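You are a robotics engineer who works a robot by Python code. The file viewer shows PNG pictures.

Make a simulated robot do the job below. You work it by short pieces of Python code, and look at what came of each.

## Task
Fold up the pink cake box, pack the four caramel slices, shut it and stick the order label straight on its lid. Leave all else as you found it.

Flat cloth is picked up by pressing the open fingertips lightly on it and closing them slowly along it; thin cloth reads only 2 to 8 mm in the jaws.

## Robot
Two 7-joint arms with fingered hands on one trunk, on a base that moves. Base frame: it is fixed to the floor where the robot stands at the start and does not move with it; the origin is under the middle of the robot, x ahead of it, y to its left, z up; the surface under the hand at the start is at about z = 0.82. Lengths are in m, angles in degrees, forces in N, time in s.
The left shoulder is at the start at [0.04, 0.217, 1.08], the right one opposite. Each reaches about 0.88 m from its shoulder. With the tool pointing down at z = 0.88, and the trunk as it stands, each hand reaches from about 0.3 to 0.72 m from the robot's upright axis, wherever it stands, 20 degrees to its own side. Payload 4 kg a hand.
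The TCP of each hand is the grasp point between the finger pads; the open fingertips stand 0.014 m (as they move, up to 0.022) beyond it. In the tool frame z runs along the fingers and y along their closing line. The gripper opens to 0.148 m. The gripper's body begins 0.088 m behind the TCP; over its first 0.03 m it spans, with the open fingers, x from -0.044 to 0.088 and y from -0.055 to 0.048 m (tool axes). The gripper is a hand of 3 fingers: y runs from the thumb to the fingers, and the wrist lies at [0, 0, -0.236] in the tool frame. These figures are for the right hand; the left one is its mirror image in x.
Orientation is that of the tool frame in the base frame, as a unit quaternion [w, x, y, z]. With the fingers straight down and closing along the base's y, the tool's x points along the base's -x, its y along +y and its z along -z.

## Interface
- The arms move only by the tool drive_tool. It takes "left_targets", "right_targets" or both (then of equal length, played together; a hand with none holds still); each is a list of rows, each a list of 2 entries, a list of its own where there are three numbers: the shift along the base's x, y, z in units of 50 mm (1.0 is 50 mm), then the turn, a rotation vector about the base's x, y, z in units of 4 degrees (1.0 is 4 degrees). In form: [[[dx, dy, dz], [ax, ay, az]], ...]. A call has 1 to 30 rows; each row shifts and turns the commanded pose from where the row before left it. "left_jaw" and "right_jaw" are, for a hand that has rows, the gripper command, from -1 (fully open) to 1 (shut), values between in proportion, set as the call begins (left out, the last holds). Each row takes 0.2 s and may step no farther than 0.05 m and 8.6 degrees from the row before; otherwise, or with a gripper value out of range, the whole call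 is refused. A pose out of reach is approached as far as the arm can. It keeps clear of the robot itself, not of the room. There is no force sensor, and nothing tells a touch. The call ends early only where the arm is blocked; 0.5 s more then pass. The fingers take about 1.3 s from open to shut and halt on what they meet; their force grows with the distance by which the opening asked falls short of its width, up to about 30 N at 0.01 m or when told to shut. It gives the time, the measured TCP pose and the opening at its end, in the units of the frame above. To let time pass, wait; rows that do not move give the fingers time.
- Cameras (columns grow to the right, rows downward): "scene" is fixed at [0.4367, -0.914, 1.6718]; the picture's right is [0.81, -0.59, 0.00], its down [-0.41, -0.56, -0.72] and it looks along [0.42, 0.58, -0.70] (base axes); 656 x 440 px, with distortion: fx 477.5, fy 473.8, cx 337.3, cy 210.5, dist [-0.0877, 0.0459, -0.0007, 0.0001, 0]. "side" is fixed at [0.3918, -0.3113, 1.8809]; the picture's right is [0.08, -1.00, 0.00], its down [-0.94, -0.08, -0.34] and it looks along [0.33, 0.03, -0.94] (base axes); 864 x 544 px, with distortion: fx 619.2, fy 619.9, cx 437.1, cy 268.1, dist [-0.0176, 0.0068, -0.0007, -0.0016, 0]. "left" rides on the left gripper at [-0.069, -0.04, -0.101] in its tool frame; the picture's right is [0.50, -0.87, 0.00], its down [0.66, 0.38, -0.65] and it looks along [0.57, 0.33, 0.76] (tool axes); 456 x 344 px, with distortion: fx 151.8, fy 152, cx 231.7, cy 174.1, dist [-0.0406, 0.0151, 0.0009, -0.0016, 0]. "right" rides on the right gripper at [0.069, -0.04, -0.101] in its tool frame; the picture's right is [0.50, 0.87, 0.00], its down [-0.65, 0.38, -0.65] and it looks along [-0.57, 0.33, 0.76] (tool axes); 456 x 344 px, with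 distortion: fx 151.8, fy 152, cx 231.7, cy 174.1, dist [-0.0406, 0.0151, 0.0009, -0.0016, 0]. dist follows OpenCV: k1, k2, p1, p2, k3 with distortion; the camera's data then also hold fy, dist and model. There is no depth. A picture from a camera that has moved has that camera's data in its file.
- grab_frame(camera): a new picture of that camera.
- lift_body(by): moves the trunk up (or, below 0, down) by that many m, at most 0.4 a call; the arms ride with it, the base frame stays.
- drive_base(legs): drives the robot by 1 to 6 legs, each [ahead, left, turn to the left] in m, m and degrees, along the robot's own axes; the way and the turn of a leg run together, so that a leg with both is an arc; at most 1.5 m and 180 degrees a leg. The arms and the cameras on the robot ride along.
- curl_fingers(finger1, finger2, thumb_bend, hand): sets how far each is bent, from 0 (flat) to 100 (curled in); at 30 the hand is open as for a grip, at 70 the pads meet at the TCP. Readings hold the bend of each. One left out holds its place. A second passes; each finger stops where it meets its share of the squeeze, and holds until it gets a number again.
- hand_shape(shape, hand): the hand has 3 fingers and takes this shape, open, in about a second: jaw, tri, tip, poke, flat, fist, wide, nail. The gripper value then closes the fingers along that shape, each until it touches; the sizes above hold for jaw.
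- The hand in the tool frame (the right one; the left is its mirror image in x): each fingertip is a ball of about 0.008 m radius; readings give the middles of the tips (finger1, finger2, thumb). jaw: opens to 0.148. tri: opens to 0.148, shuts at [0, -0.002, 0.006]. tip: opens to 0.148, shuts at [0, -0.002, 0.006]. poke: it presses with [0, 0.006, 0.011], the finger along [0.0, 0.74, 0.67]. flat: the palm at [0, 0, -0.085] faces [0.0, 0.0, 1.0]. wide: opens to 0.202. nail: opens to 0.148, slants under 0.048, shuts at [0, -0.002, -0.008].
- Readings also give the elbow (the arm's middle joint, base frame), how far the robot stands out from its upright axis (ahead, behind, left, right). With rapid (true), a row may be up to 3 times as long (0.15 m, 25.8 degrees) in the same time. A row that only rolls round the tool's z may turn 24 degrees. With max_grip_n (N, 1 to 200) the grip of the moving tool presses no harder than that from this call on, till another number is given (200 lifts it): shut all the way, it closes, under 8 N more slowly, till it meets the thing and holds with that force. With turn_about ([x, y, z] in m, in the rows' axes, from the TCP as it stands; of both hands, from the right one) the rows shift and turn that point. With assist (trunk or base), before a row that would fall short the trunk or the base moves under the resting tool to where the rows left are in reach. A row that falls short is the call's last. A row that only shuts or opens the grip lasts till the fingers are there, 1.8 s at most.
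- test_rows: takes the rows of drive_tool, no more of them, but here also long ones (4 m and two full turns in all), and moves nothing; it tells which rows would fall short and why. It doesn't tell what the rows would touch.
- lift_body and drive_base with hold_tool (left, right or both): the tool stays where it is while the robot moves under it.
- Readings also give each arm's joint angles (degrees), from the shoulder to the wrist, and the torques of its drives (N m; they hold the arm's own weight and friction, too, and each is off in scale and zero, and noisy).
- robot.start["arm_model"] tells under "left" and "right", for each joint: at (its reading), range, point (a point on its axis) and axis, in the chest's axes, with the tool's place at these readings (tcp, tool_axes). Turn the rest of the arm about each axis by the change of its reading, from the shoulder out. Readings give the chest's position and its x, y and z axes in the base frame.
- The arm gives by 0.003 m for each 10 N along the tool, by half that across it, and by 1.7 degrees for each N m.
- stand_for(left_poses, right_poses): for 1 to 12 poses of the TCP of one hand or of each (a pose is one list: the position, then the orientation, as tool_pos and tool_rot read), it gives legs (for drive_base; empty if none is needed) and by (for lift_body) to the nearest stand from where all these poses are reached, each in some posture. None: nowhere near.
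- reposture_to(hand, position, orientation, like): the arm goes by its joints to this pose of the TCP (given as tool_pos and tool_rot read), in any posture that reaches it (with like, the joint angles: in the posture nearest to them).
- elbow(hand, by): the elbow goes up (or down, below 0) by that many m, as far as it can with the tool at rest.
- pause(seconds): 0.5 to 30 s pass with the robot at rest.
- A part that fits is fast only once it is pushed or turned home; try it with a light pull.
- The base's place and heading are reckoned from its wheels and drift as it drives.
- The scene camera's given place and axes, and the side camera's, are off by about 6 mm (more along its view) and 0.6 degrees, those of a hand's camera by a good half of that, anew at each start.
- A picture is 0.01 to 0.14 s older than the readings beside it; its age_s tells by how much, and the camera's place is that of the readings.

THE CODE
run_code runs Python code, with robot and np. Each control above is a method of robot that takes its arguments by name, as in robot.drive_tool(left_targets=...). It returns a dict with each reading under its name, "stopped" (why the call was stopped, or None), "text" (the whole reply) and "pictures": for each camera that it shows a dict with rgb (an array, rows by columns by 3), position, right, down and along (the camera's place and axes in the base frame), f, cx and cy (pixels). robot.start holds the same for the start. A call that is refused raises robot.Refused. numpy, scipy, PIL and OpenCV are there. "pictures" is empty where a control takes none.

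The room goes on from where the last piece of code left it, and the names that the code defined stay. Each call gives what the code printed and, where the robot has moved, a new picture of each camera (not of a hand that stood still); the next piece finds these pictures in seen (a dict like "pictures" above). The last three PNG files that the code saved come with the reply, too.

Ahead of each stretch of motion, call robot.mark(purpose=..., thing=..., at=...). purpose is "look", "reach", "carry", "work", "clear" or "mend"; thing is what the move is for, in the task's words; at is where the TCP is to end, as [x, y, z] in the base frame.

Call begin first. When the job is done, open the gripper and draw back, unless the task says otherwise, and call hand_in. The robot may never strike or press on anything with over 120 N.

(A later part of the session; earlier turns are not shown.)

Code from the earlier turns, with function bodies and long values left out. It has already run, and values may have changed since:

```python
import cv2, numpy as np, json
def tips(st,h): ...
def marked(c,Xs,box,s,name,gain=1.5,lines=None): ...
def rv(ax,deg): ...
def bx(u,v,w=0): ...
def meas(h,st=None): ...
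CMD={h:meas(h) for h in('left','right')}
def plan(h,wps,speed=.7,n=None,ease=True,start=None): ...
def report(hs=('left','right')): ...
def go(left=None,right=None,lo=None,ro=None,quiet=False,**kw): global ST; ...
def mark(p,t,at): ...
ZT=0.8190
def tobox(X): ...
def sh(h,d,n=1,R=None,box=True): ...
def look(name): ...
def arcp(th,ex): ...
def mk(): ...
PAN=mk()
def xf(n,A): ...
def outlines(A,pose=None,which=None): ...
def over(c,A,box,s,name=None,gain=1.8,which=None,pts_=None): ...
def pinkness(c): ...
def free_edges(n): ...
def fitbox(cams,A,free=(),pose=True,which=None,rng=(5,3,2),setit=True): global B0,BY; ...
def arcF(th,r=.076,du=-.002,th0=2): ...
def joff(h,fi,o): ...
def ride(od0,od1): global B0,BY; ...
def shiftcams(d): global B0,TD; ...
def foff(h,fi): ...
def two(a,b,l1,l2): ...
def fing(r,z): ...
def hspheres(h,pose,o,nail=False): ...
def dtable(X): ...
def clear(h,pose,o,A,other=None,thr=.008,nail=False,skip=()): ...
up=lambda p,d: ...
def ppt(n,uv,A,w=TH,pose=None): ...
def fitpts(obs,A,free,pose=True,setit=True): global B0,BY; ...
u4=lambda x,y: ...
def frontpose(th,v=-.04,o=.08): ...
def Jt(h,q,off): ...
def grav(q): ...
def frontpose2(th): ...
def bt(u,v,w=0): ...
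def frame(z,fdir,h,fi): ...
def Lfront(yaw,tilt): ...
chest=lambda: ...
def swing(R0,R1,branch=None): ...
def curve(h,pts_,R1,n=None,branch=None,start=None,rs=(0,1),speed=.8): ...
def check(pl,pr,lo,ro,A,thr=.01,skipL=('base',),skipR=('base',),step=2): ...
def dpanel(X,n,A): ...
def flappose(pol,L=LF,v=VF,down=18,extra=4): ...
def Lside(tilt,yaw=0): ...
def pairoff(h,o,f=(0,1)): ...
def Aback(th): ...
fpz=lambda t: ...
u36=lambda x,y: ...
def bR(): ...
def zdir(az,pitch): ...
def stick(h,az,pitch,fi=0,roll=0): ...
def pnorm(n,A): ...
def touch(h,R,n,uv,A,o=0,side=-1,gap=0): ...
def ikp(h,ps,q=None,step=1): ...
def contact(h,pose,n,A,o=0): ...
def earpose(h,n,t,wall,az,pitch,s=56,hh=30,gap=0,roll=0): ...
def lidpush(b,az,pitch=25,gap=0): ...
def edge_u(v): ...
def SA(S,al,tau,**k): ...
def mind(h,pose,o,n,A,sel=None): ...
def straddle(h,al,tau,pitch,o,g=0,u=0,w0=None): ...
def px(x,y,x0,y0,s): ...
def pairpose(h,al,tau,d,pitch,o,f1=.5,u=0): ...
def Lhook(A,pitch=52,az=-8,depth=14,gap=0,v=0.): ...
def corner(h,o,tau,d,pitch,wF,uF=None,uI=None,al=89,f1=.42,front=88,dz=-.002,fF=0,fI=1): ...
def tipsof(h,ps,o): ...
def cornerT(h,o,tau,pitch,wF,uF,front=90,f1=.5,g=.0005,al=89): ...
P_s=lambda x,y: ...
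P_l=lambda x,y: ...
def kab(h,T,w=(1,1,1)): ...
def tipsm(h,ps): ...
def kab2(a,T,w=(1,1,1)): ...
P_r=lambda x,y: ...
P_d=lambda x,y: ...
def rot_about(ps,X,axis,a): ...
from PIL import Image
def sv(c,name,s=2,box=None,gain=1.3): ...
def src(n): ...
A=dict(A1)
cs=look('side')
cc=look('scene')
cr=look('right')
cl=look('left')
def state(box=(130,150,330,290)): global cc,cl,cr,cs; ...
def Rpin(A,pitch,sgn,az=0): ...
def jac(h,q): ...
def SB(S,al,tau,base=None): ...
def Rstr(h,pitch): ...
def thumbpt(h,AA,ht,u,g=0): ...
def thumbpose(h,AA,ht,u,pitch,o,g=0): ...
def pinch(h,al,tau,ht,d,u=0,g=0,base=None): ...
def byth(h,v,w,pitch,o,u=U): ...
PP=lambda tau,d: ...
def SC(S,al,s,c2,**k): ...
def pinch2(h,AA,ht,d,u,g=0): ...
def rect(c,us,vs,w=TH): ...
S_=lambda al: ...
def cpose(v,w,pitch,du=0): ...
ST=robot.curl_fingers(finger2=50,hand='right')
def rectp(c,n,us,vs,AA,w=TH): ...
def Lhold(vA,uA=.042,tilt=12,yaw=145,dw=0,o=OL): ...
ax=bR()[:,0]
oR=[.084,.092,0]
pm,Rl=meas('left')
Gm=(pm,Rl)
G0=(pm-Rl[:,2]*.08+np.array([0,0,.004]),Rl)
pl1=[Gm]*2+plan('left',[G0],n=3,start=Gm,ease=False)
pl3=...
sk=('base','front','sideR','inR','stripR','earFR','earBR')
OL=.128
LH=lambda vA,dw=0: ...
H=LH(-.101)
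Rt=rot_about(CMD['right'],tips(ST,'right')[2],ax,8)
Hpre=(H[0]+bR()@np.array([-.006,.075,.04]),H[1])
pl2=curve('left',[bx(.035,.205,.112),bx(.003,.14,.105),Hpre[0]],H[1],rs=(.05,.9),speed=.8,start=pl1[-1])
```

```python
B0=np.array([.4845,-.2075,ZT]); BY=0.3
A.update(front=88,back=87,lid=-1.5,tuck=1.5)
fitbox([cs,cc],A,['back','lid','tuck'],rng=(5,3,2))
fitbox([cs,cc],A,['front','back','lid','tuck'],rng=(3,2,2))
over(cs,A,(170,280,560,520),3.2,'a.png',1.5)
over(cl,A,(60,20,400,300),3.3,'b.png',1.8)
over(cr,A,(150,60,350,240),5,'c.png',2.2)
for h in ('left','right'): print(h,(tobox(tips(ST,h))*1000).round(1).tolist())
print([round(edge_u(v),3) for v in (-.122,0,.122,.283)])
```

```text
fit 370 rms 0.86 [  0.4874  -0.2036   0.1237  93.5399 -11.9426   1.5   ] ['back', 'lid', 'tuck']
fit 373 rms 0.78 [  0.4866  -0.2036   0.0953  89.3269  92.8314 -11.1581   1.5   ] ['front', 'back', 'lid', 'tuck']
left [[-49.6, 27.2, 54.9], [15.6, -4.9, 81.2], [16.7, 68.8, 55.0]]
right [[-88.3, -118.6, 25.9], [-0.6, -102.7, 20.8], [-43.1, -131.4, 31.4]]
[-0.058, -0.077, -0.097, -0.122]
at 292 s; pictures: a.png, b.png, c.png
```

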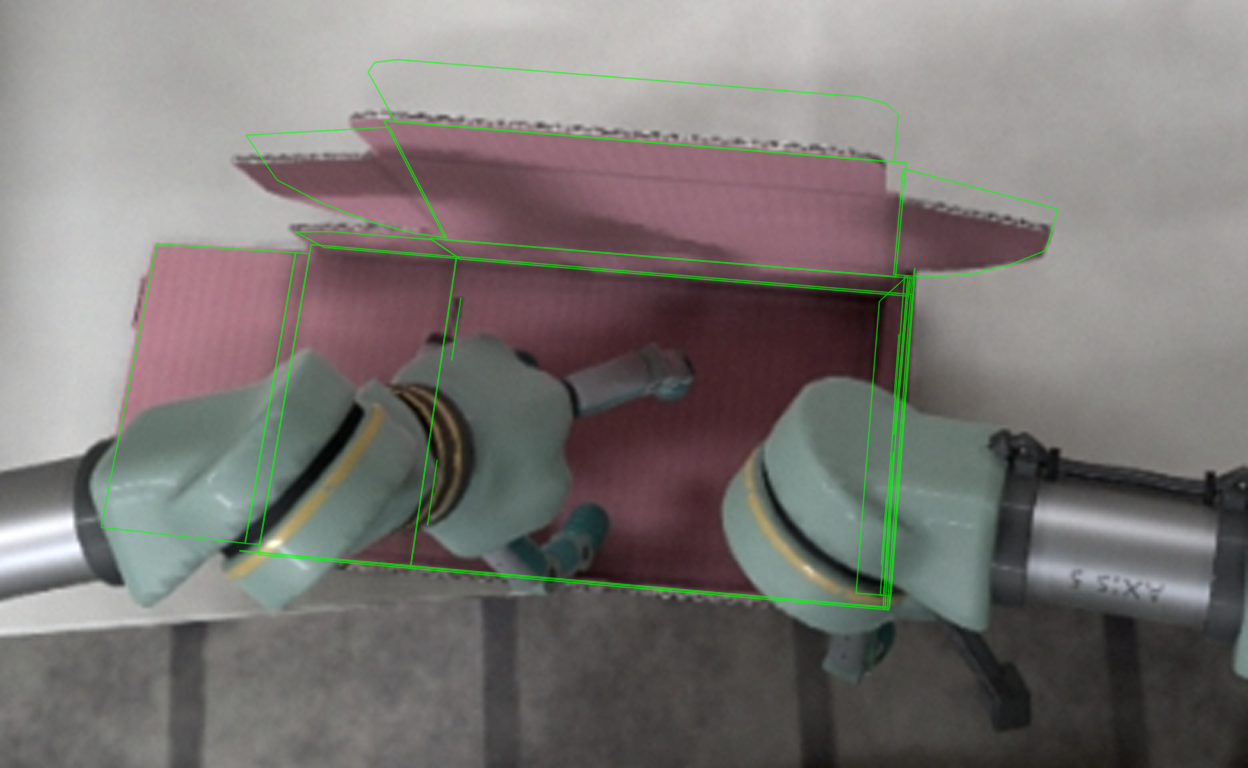

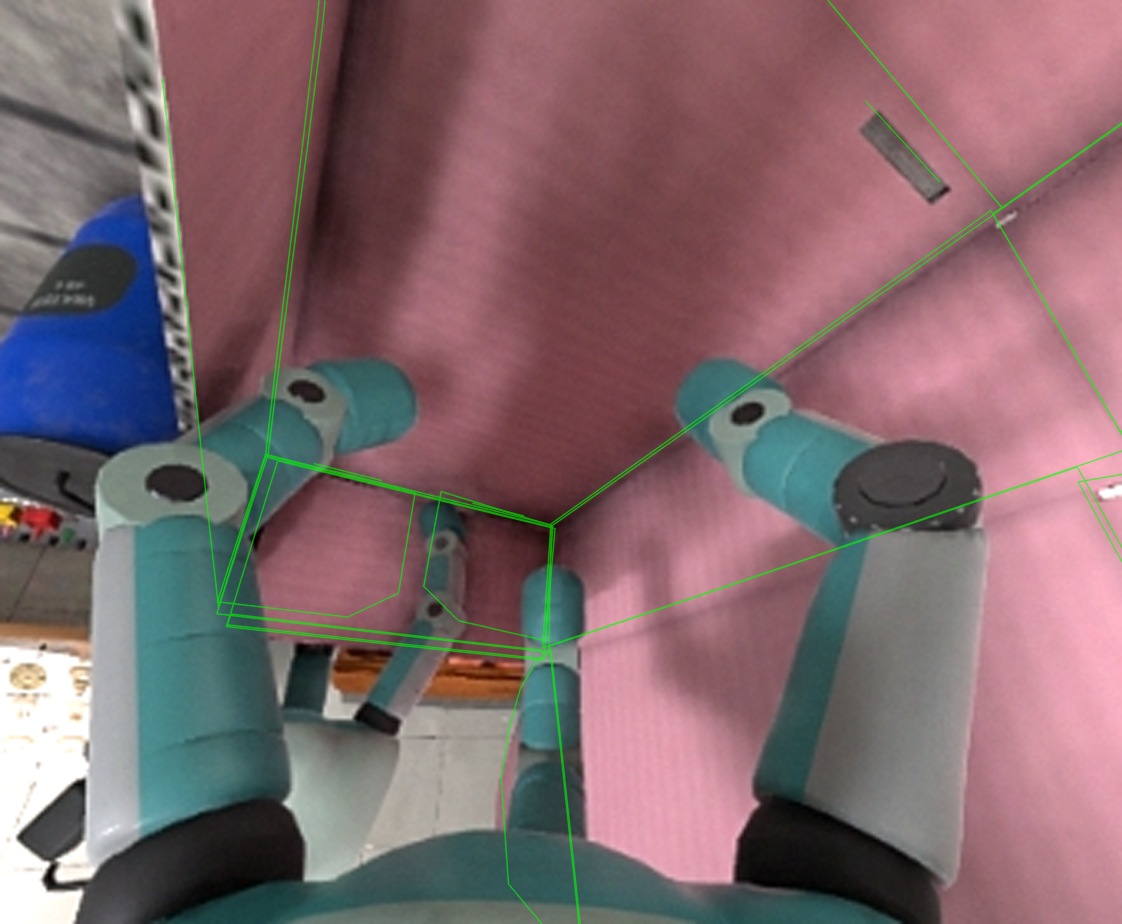

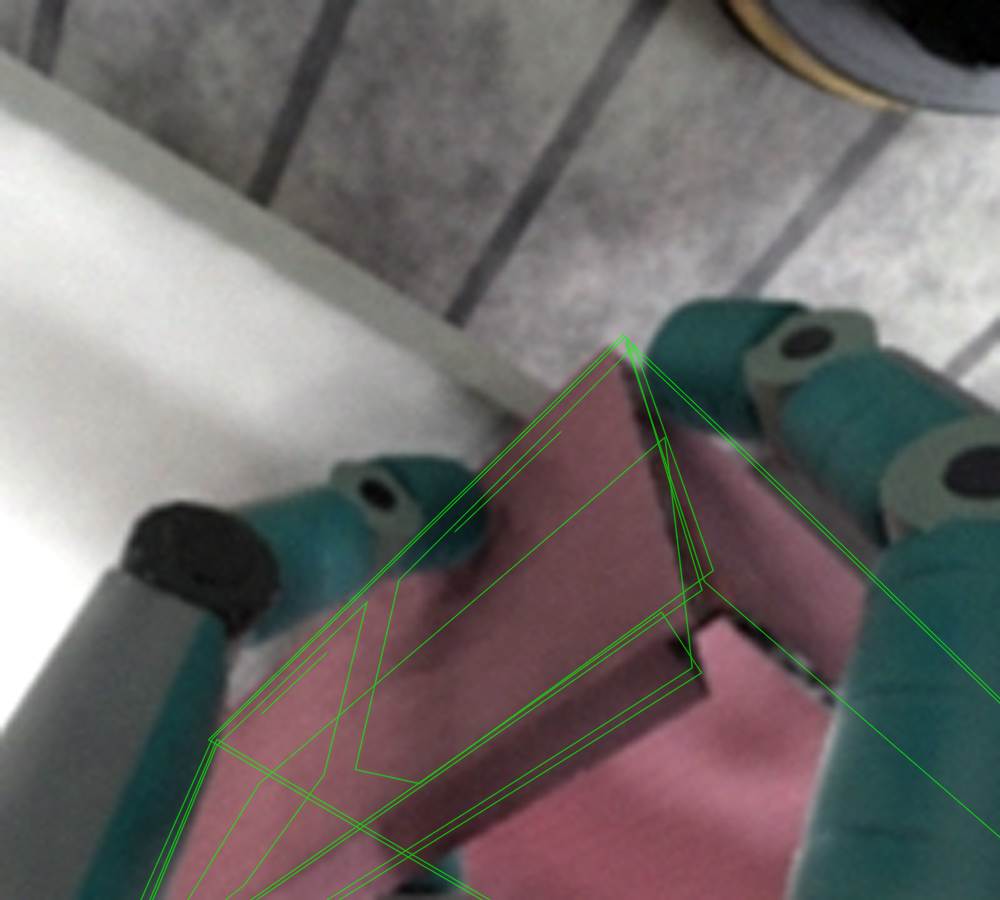

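```python
B0=np.array([.4885,-.2036,ZT]); A.update(back=90,lid=-2.5,front=89)
LH=lambda vA,dw=0: Lhold(vA,.046,23,144,dw,OL)
H=LH(-.1015)
pl2=plan('left',[(H[0]+bR()@np.array([-.002,.045,.026]),H[1])],n=3,ease=False)
pl3=plan('left',[(H[0]+bR()@np.array([0,.015,.010]),H[1]),(H[0]+bR()@np.array([0,.002,.003]),H[1])],n=4,start=pl2[-1],ease=False)+[LH(-.102,-.004),LH(-.102,-.010)]
check(pl2,None,.075,oR,A,thr=.008,skipR=sk,step=1); print('--')
check(pl3,None,OL,oR,A,thr=.008,skipR=sk,step=1)
go(pl2,None,quiet=True)
go(pl3,None,lo=OL)
state()
over(cs,A,(170,280,560,520),3.2,'a.png',1.5)
over(cl,A,(60,60,400,300),3.3,'b.png',1.8)
```

```text
0 L[ front:f0p 8,f0m 5 ] R[  ]
--
1 L[ back:f2m 8 ] R[  ]
2 L[ back:f2m 7,f2d 8 ] R[  ]
3 L[ back:f2m 7,f2d 8 | inR:f1d 3 | table:f0d 5,f2d 5 ] R[  ]
4 L[ back:f2m 7,f2d 8 | inR:f1m 4,f1d -1 | table:f0d -2,f2d -2 ] R[ hand:f1p 6 ]
5 L[ back:f2m 7,f2d 8 | inR:f1m 3,f1d -2 | table:f0d -8,f2d -8 ] R[ hand:f1p 4 ]
left pos [ 0.5094 -0.2407  0.8503] err [ 2.7  2.2 11.6] ang 0.4 open 0.1279 bend [35.0, 36.0, 35.0] q [83.6, 16.9, -82.3, 94.2, -123.9, 87.9, 100.3] 
   tips [[-0.0621, 0.0361, 0.0051], [0.062, 0.0358, 0.0061], [0.0, -0.073, 0.0053]] tq [6.27, -1.69, -1.49, 1.97, 0.56, -0.07, -0.02]
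L [[-48.8, -34.0, 13.1], [48.6, -99.7, 53.2], [65.8, 17.4, 12.1]] [35.0, 36.0, 35.0]
R [[-90.8, -117.6, 27.3], [-2.5, -102.7, 22.3], [-46.1, -129.7, 32.4]] [48.0, 45.0, 88.0]
at 295 s; pictures: scene, left, side, a.png, b.png
```

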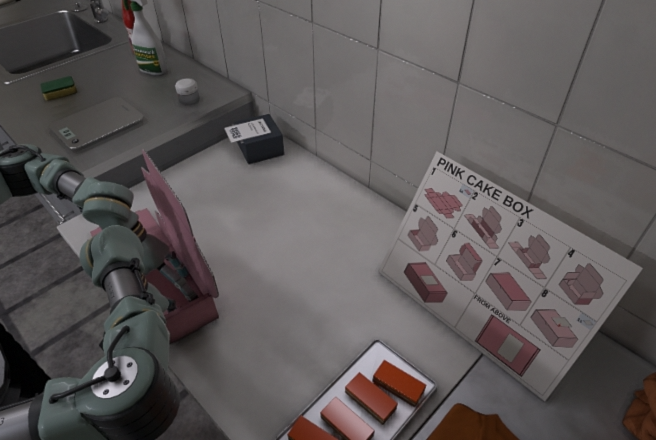

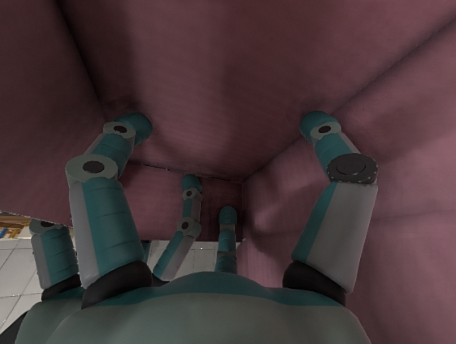

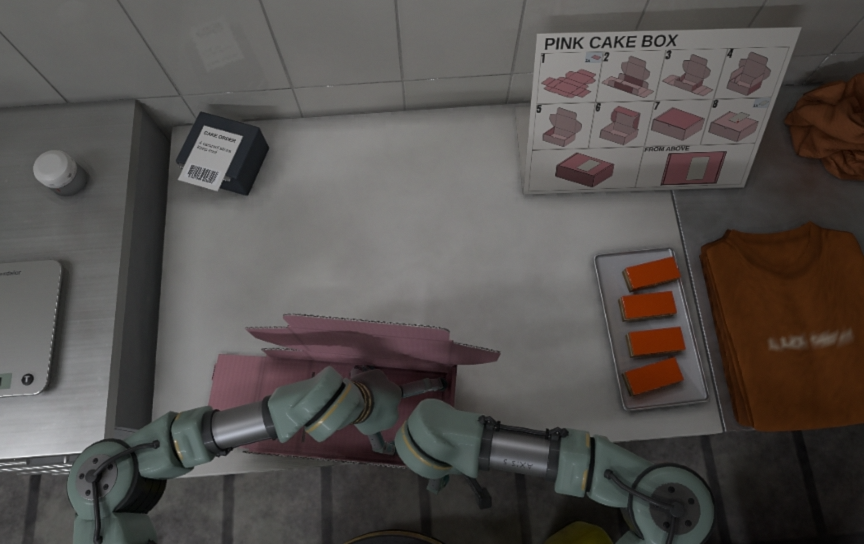

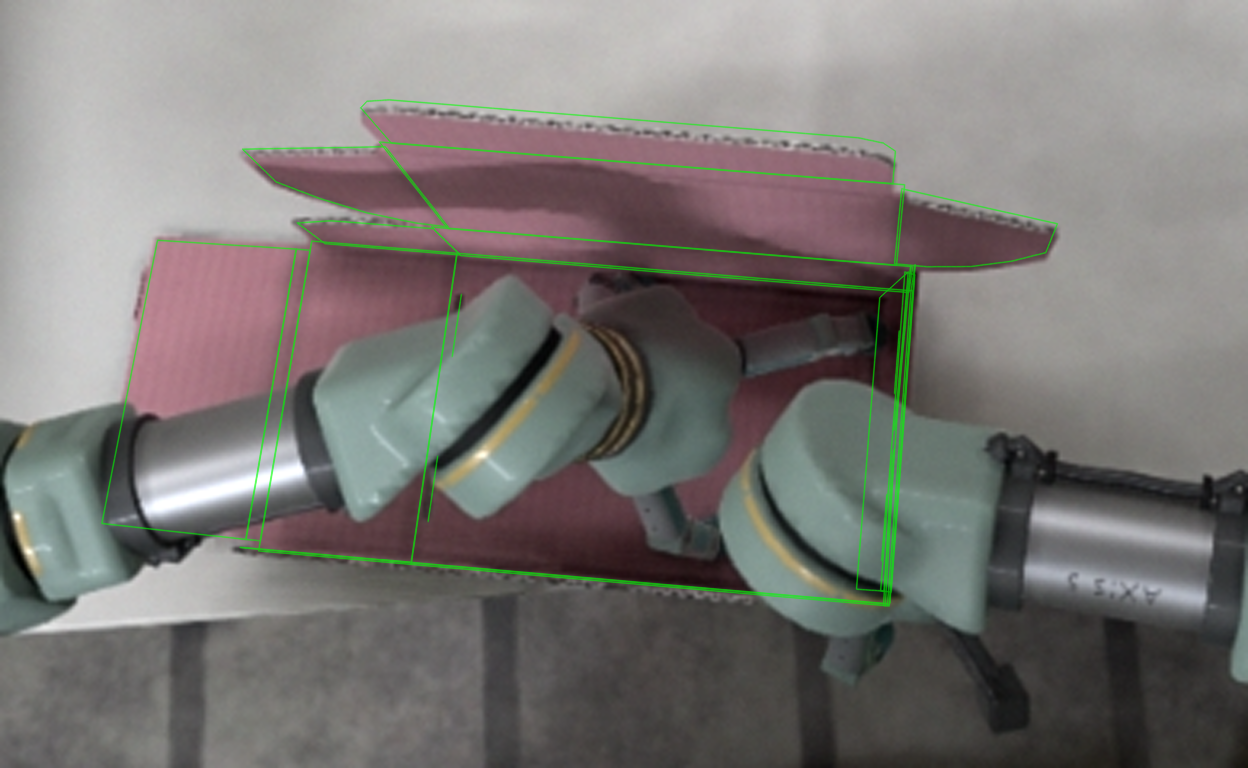

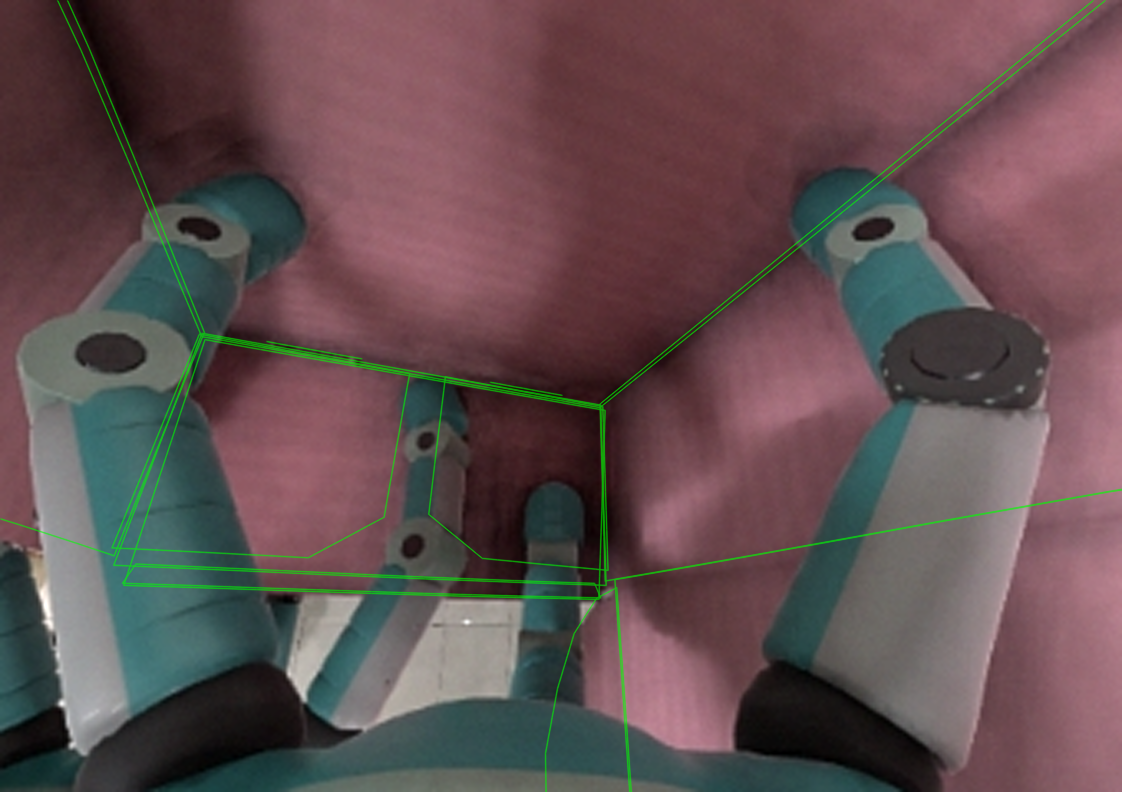

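```python
OP=.010
def Rpress(h,v,w,u=-.008,pitch=88):
    R=Rstr(h,pitch); return (bx(u,v,w)-R@(joff(h,0,OP)+joff(h,1,OP))/2,R)
C=CMD['right']
P0=Rpress('right',-.118,.104)
pr1=[C]*2+plan('right',[up(C,[0,.003,.03]),(bx(-.035,-.126,.108),P0[1])],n=5,ease=False)
pr2=plan('right',[up(P0,[0,0,.004]),P0],n=5,start=pr1[-1])
A.update(SC('R',89,40,126))
Lm=meas('left')
for p in pr1: print(clear('right',p,.095,A,(Lm,OL),thr=.004,skip=('base',)))
for p in pr2+[Rpress('right',-.116,.087)]: print(clear('right',p,OP,A,(Lm,OL),thr=.01,skip=('base',)))
mark('reach','press the top fold of the right side wall',P0[0])
go(None,pr1,ro=.095,quiet=True,max_grip_n=60)
go(None,pr2,ro=OP)
state()
over(cs,A,(170,280,560,520),3.2,'a.png',1.5)
over(cl,A,(60,130,300,290),4.5,'b.png',2)
over(cr,A,(100,20,400,270),3.8,'c.png',2)
```

```text
inR:f1d -9
inR:f1d -9
inR:f1d -2
front:f0d 4 | inR:f1d 4 | hand:f1p 3,f1m 2
front:f0d 0 | hand:f1m -2,f1d 4
hand:f1m -3,f1d -0
hand:f1m 2,f1d 2
stripR:f0d 9,f1d 9 | inR:f0d 9,f1d 9



stripR:f0d 10,f1d 10 | inR:f0d 10,f1d 10
earFR:f0d 7 | sideR:f0d 1,f1d 1,f2d 5 | stripR:f0m 10,f0d -6,f1m 10,f1d -6,f2d 5 | inR:f0m 10,f0d -6,f1m 10,f1d -6,f2d 8 | hand:f1m 9
right pos [ 0.4821 -0.3296  0.9301] err [ 1.4 -1.3  1.3] ang 0.3 open 0.016 bend [72.0, 71.0, 66.0] q [101.7, 33.4, -90.7, 101.7, -115.4, 112.0, 126.6] 
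   tips [[0.0059, 0.0034, 0.0017], [-0.0071, 0.003, 0.0024], [-0.0005, -0.0095, 0.0035]] tq [13.46, -0.41, 4.29, 0.17, 0.14, -0.03, 0.1]
L [[-49.7, -32.8, 13.1], [48.5, -98.7, 55.1], [64.1, 17.9, 14.3]] [35.0, 36.0, 36.0]
R [[-12.5, -122.6, 109.5], [0.5, -122.9, 108.8], [-6.1, -135.4, 107.3]] [72.0, 71.0, 66.0]
at 304 s; pictures: scene, right, side, a.png, b.png, c.png
```

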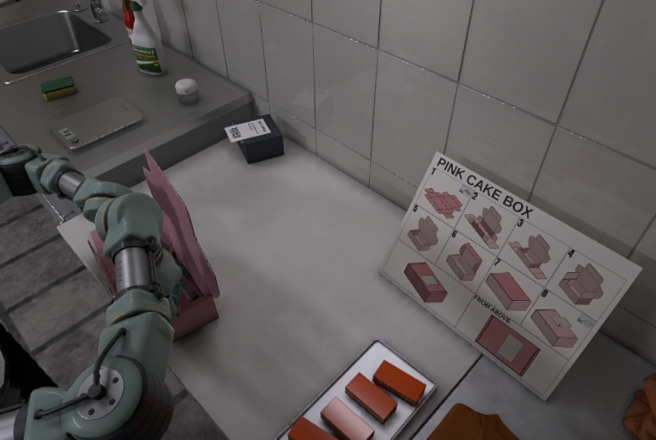

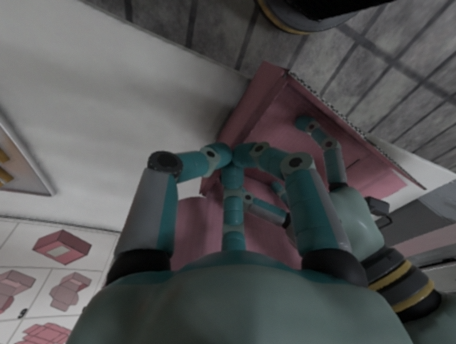

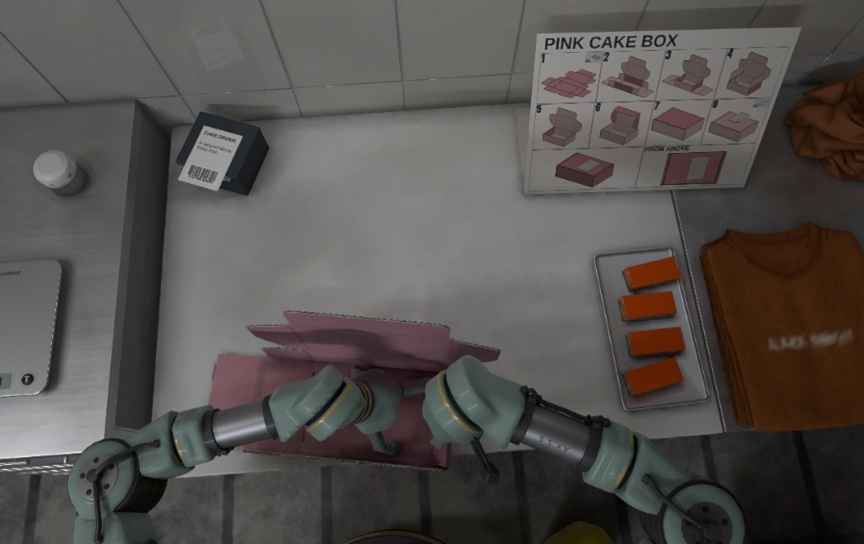

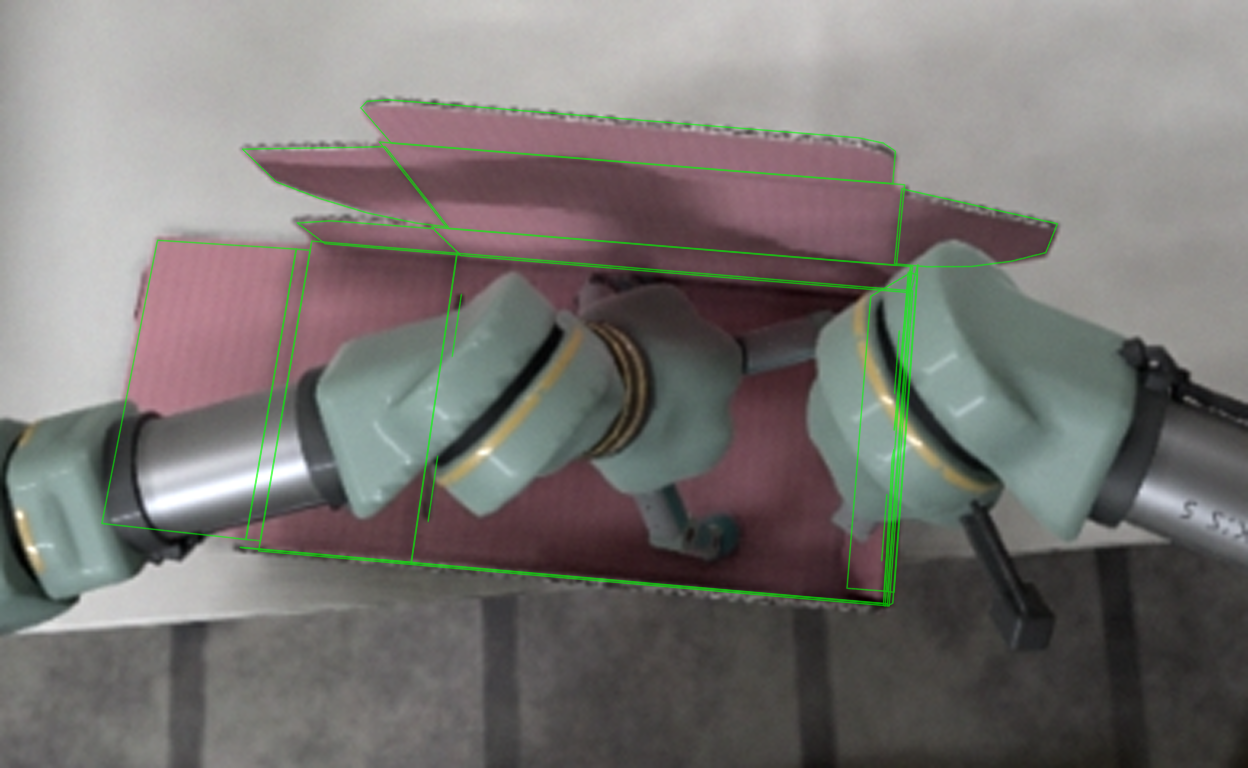

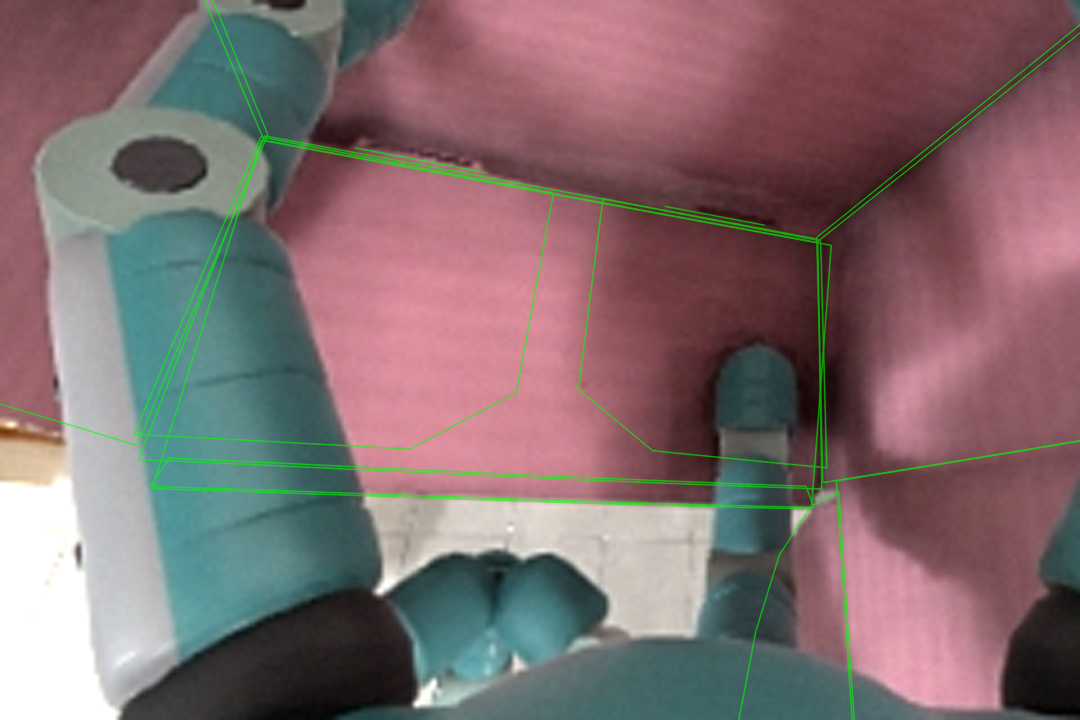

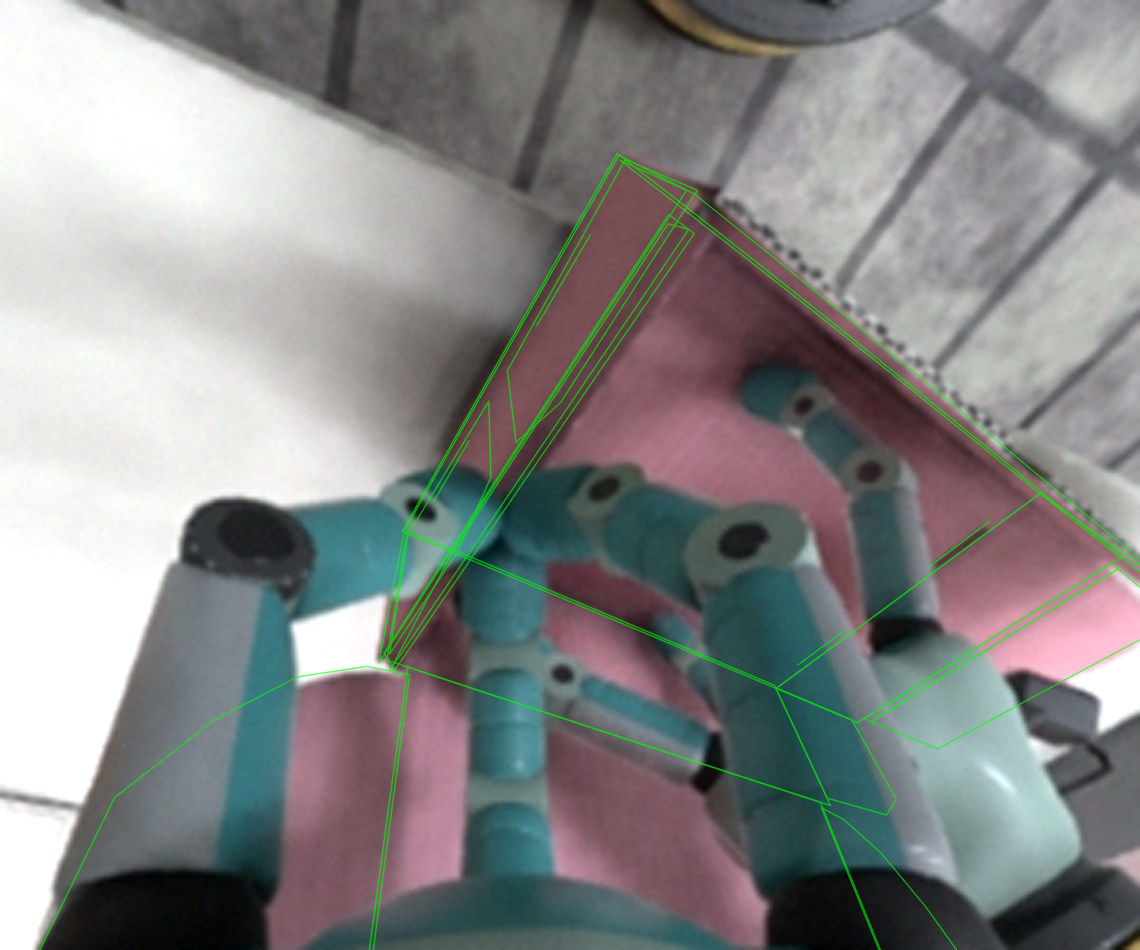

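```python
fo=(np.array(ST['right_fingertips'][0])+np.array(ST['right_fingertips'][1]))/2
def Rpress(h,v,w,u=-.008,pitch=92):
    R=Rstr(h,pitch); return (bx(u,v,w)-R@fo,R)
cl0=cl
mark('work','press the top fold of the right side wall down',Rpress('right',-.116,.088)[0])
pr=[Rpress('right',-.1175,.101),Rpress('right',-.1165,.095),Rpress('right',-.116,.089),Rpress('right',-.1155,.083),Rpress('right',-.115,.077)]
go(None,pr+[pr[-1]],ro=0)
state()
bb=(110,140,260,270)
Image.fromarray(np.hstack([marked(cl0,None,bb,4.5,None,2),marked(cl,None,bb,4.5,None,2)])).save('b.png')
marked(cr,None,(160,30,340,210),5.5,'c.png',2.2)
```

```text
right pos [ 0.4817 -0.3185  0.9151] err [ 1.6  3.2 16.9] ang 1.0 open 0.0004 bend [72.0, 72.0, 70.0] q [101.2, 30.1, -93.1, 100.9, -118.2, 112.4, 128.4] 
   tips [[0.0048, 0.002, 0.0043], [-0.0046, 0.0014, 0.0037], [-0.0002, -0.0079, 0.0061]] tq [2.7, -0.66, -2.79, 1.06, 0.46, 0.37, 0.08]
L [[-49.1, -35.4, 12.2], [46.4, -102.9, 55.7], [63.7, 15.1, 11.9]] [36.0, 34.0, 35.0]
R [[-11.7, -113.0, 91.7], [-2.3, -113.6, 92.4], [-6.7, -123.0, 90.2]] [72.0, 72.0, 70.0]
at 306 s; pictures: scene, right, side, b.png, c.png
```

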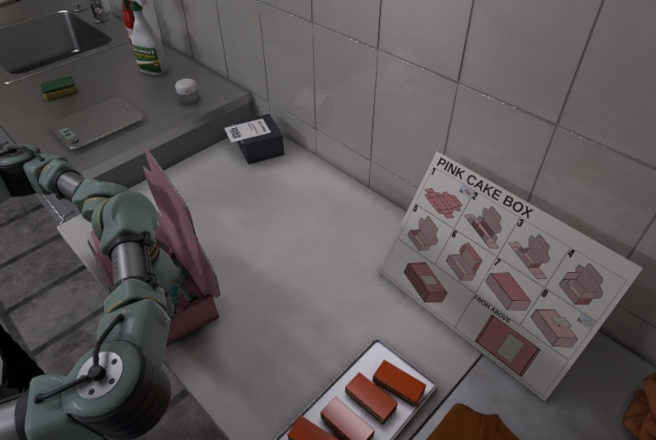

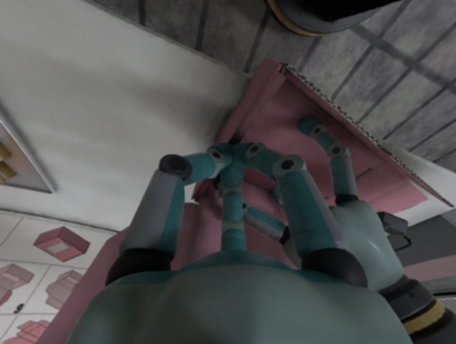

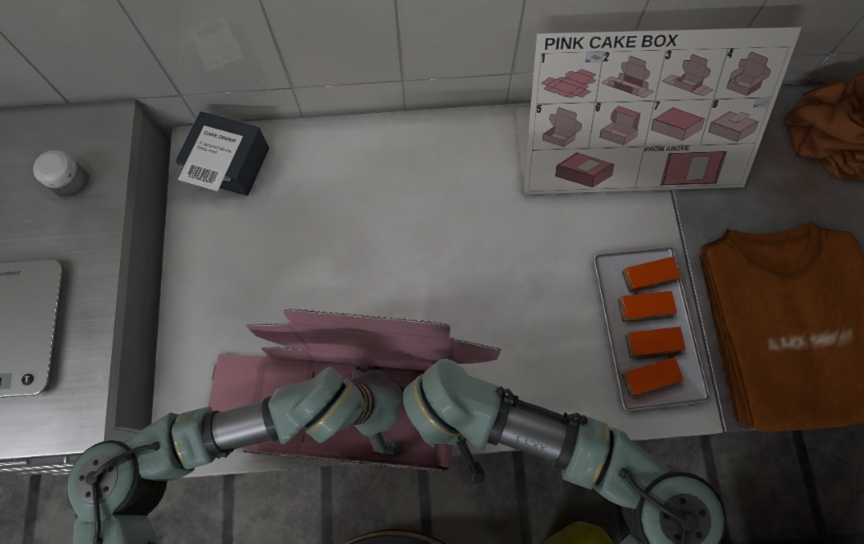

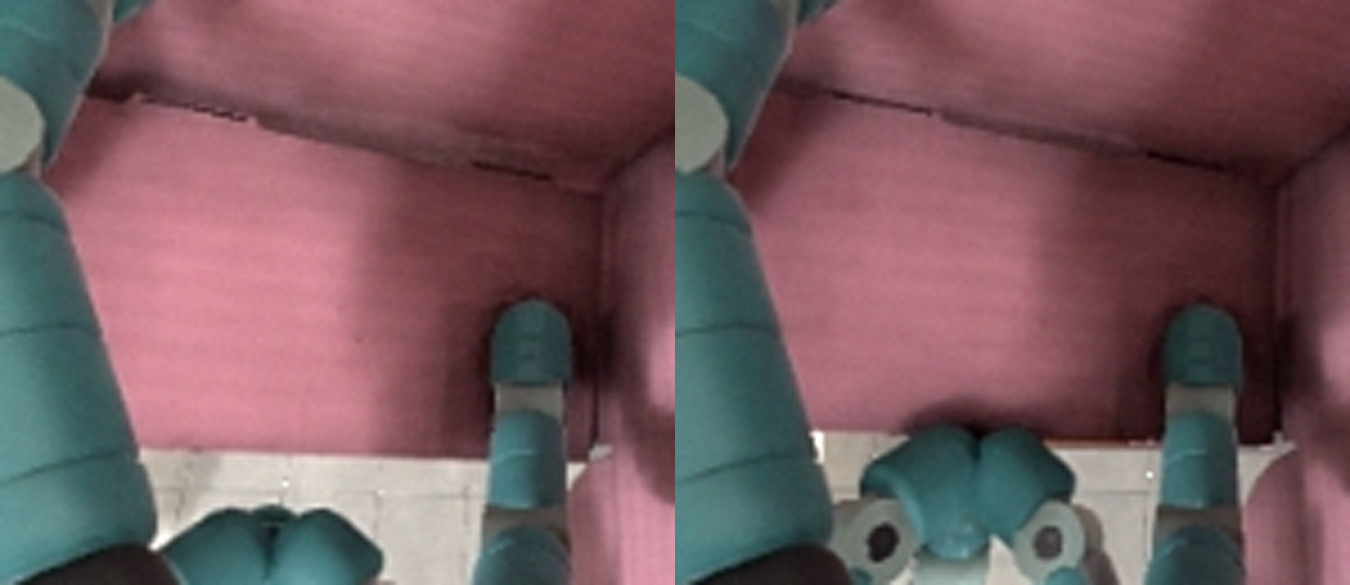

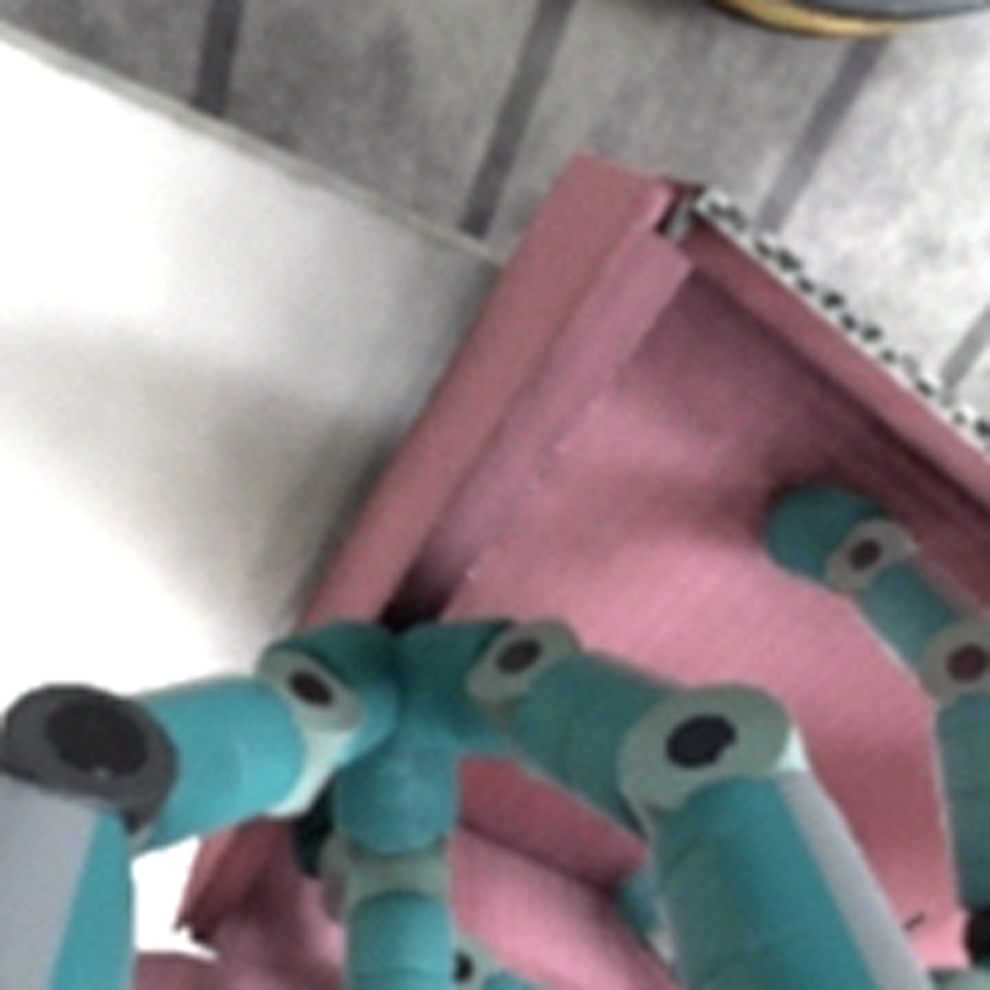

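```python
Rm2=meas('right')
W=[Lhold(-.102,.046,23,144,.002,OL),Lhold(-.101,.046,17,144,.004,OL),Lhold(-.099,.046,12,144,.004,OL),Lhold(-.106,.046,11,144,.004,OL),Lhold(-.113,.046,11,144,.004,OL)]
for p in W: print(tipsof('left',p,OL),clear('left',p,OL,A,(Rm2,0),thr=.008,skip=('base',)))
pl=[W[0],W[1],W[2]]+plan('left',W[3:],n=5,start=W[2],ease=False)
mark('work','push the right inner wall home',W[-1][0])
cl0=cl
go(pl+[pl[-1]],None)
state(); report(['right'])
bb=(100,130,260,270)
Image.fromarray(np.hstack([marked(cl0,None,bb,4,None,2),marked(cl,None,bb,4,None,2)])).save('b.png')
marked(cr,None,(160,30,340,210),5.5,'c.png',2.2)
```

```text
[[-0.051, -0.037, 0.012], [0.046, -0.102, 0.054], [0.063, 0.014, 0.012]] back:f2m 7,f2d 8 | inR:f1m 6,f1d -1 | table:f0d 4,f2d 4 | hand:f1p 3,f1m 5
[[-0.053, -0.032, 0.014], [0.046, -0.101, 0.046], [0.061, 0.019, 0.014]] back:f2m 8 | inR:f1m 3,f1d -2 | table:f0d 6,f2d 6 | hand:f1p 4,f1m 7
[[-0.054, -0.028, 0.014], [0.046, -0.099, 0.037], [0.06, 0.023, 0.014]] inR:f1m 1,f1d -3 | table:f0d 6,f2d 6 | hand:f1p 6,wrist 1
[[-0.054, -0.035, 0.014], [0.046, -0.106, 0.035], [0.06, 0.016, 0.014]] earBR:f1m 1,f1d 3 | sideR:f1m 5,f1d 6 | inR:f1m -7,f1d -9 | table:f0d 6,f2d 6 | hand:f1p 1,palm 5,wrist -9
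[[-0.054, -0.042, 0.014], [0.046, -0.113, 0.035], [0.06, 0.009, 0.014]] earBR:f1m -6,f1d -4 | sideR:f1m -2,f1d -1 | inR:f1m -8,f1d -4 | table:f0d 6,f2d 6 | hand:f1p -4,palm -1,wrist -15
left pos [ 0.5064 -0.2475  0.8494] err [1.  3.5 3.5] ang 1.1 open 0.1253 bend [35.0, 38.0, 37.0] q [88.7, 9.4, -87.9, 85.8, -122.1, 96.1, 97.4] 
   tips [[-0.0628, 0.0349, 0.006], [0.0588, 0.033, 0.0068], [-0.0001, -0.0719, 0.0065]] tq [16.62, -3.52, 7.08, 3.45, 0.98, -1.3, -0.29]
L [[-52.7, -38.0, 16.8], [46.8, -104.8, 37.4], [60.1, 13.0, 16.9]] [35.0, 38.0, 37.0]
R [[-11.8, -115.3, 91.8], [-1.7, -116.1, 91.9], [-6.6, -125.1, 90.1]] [72.0, 72.0, 70.0]
right pos [ 0.4814 -0.3198  0.9145] err [ 1.3  1.9 16.3] ang 0.8 open 0.0007 bend [72.0, 72.0, 70.0] q [101.4, 30.2, -93.2, 101.2, -118.2, 112.7, 128.6] 
   tips [[0.0046, 0.001, 0.0036], [-0.0055, 0.0002, 0.0037], [-0.0006, -0.0087, 0.0057]] tq [3.41, -1.54, -1.96, 1.56, 0.35, -0.37, 0.04]
at 308 s; pictures: scene, left, side, b.png, c.png
```

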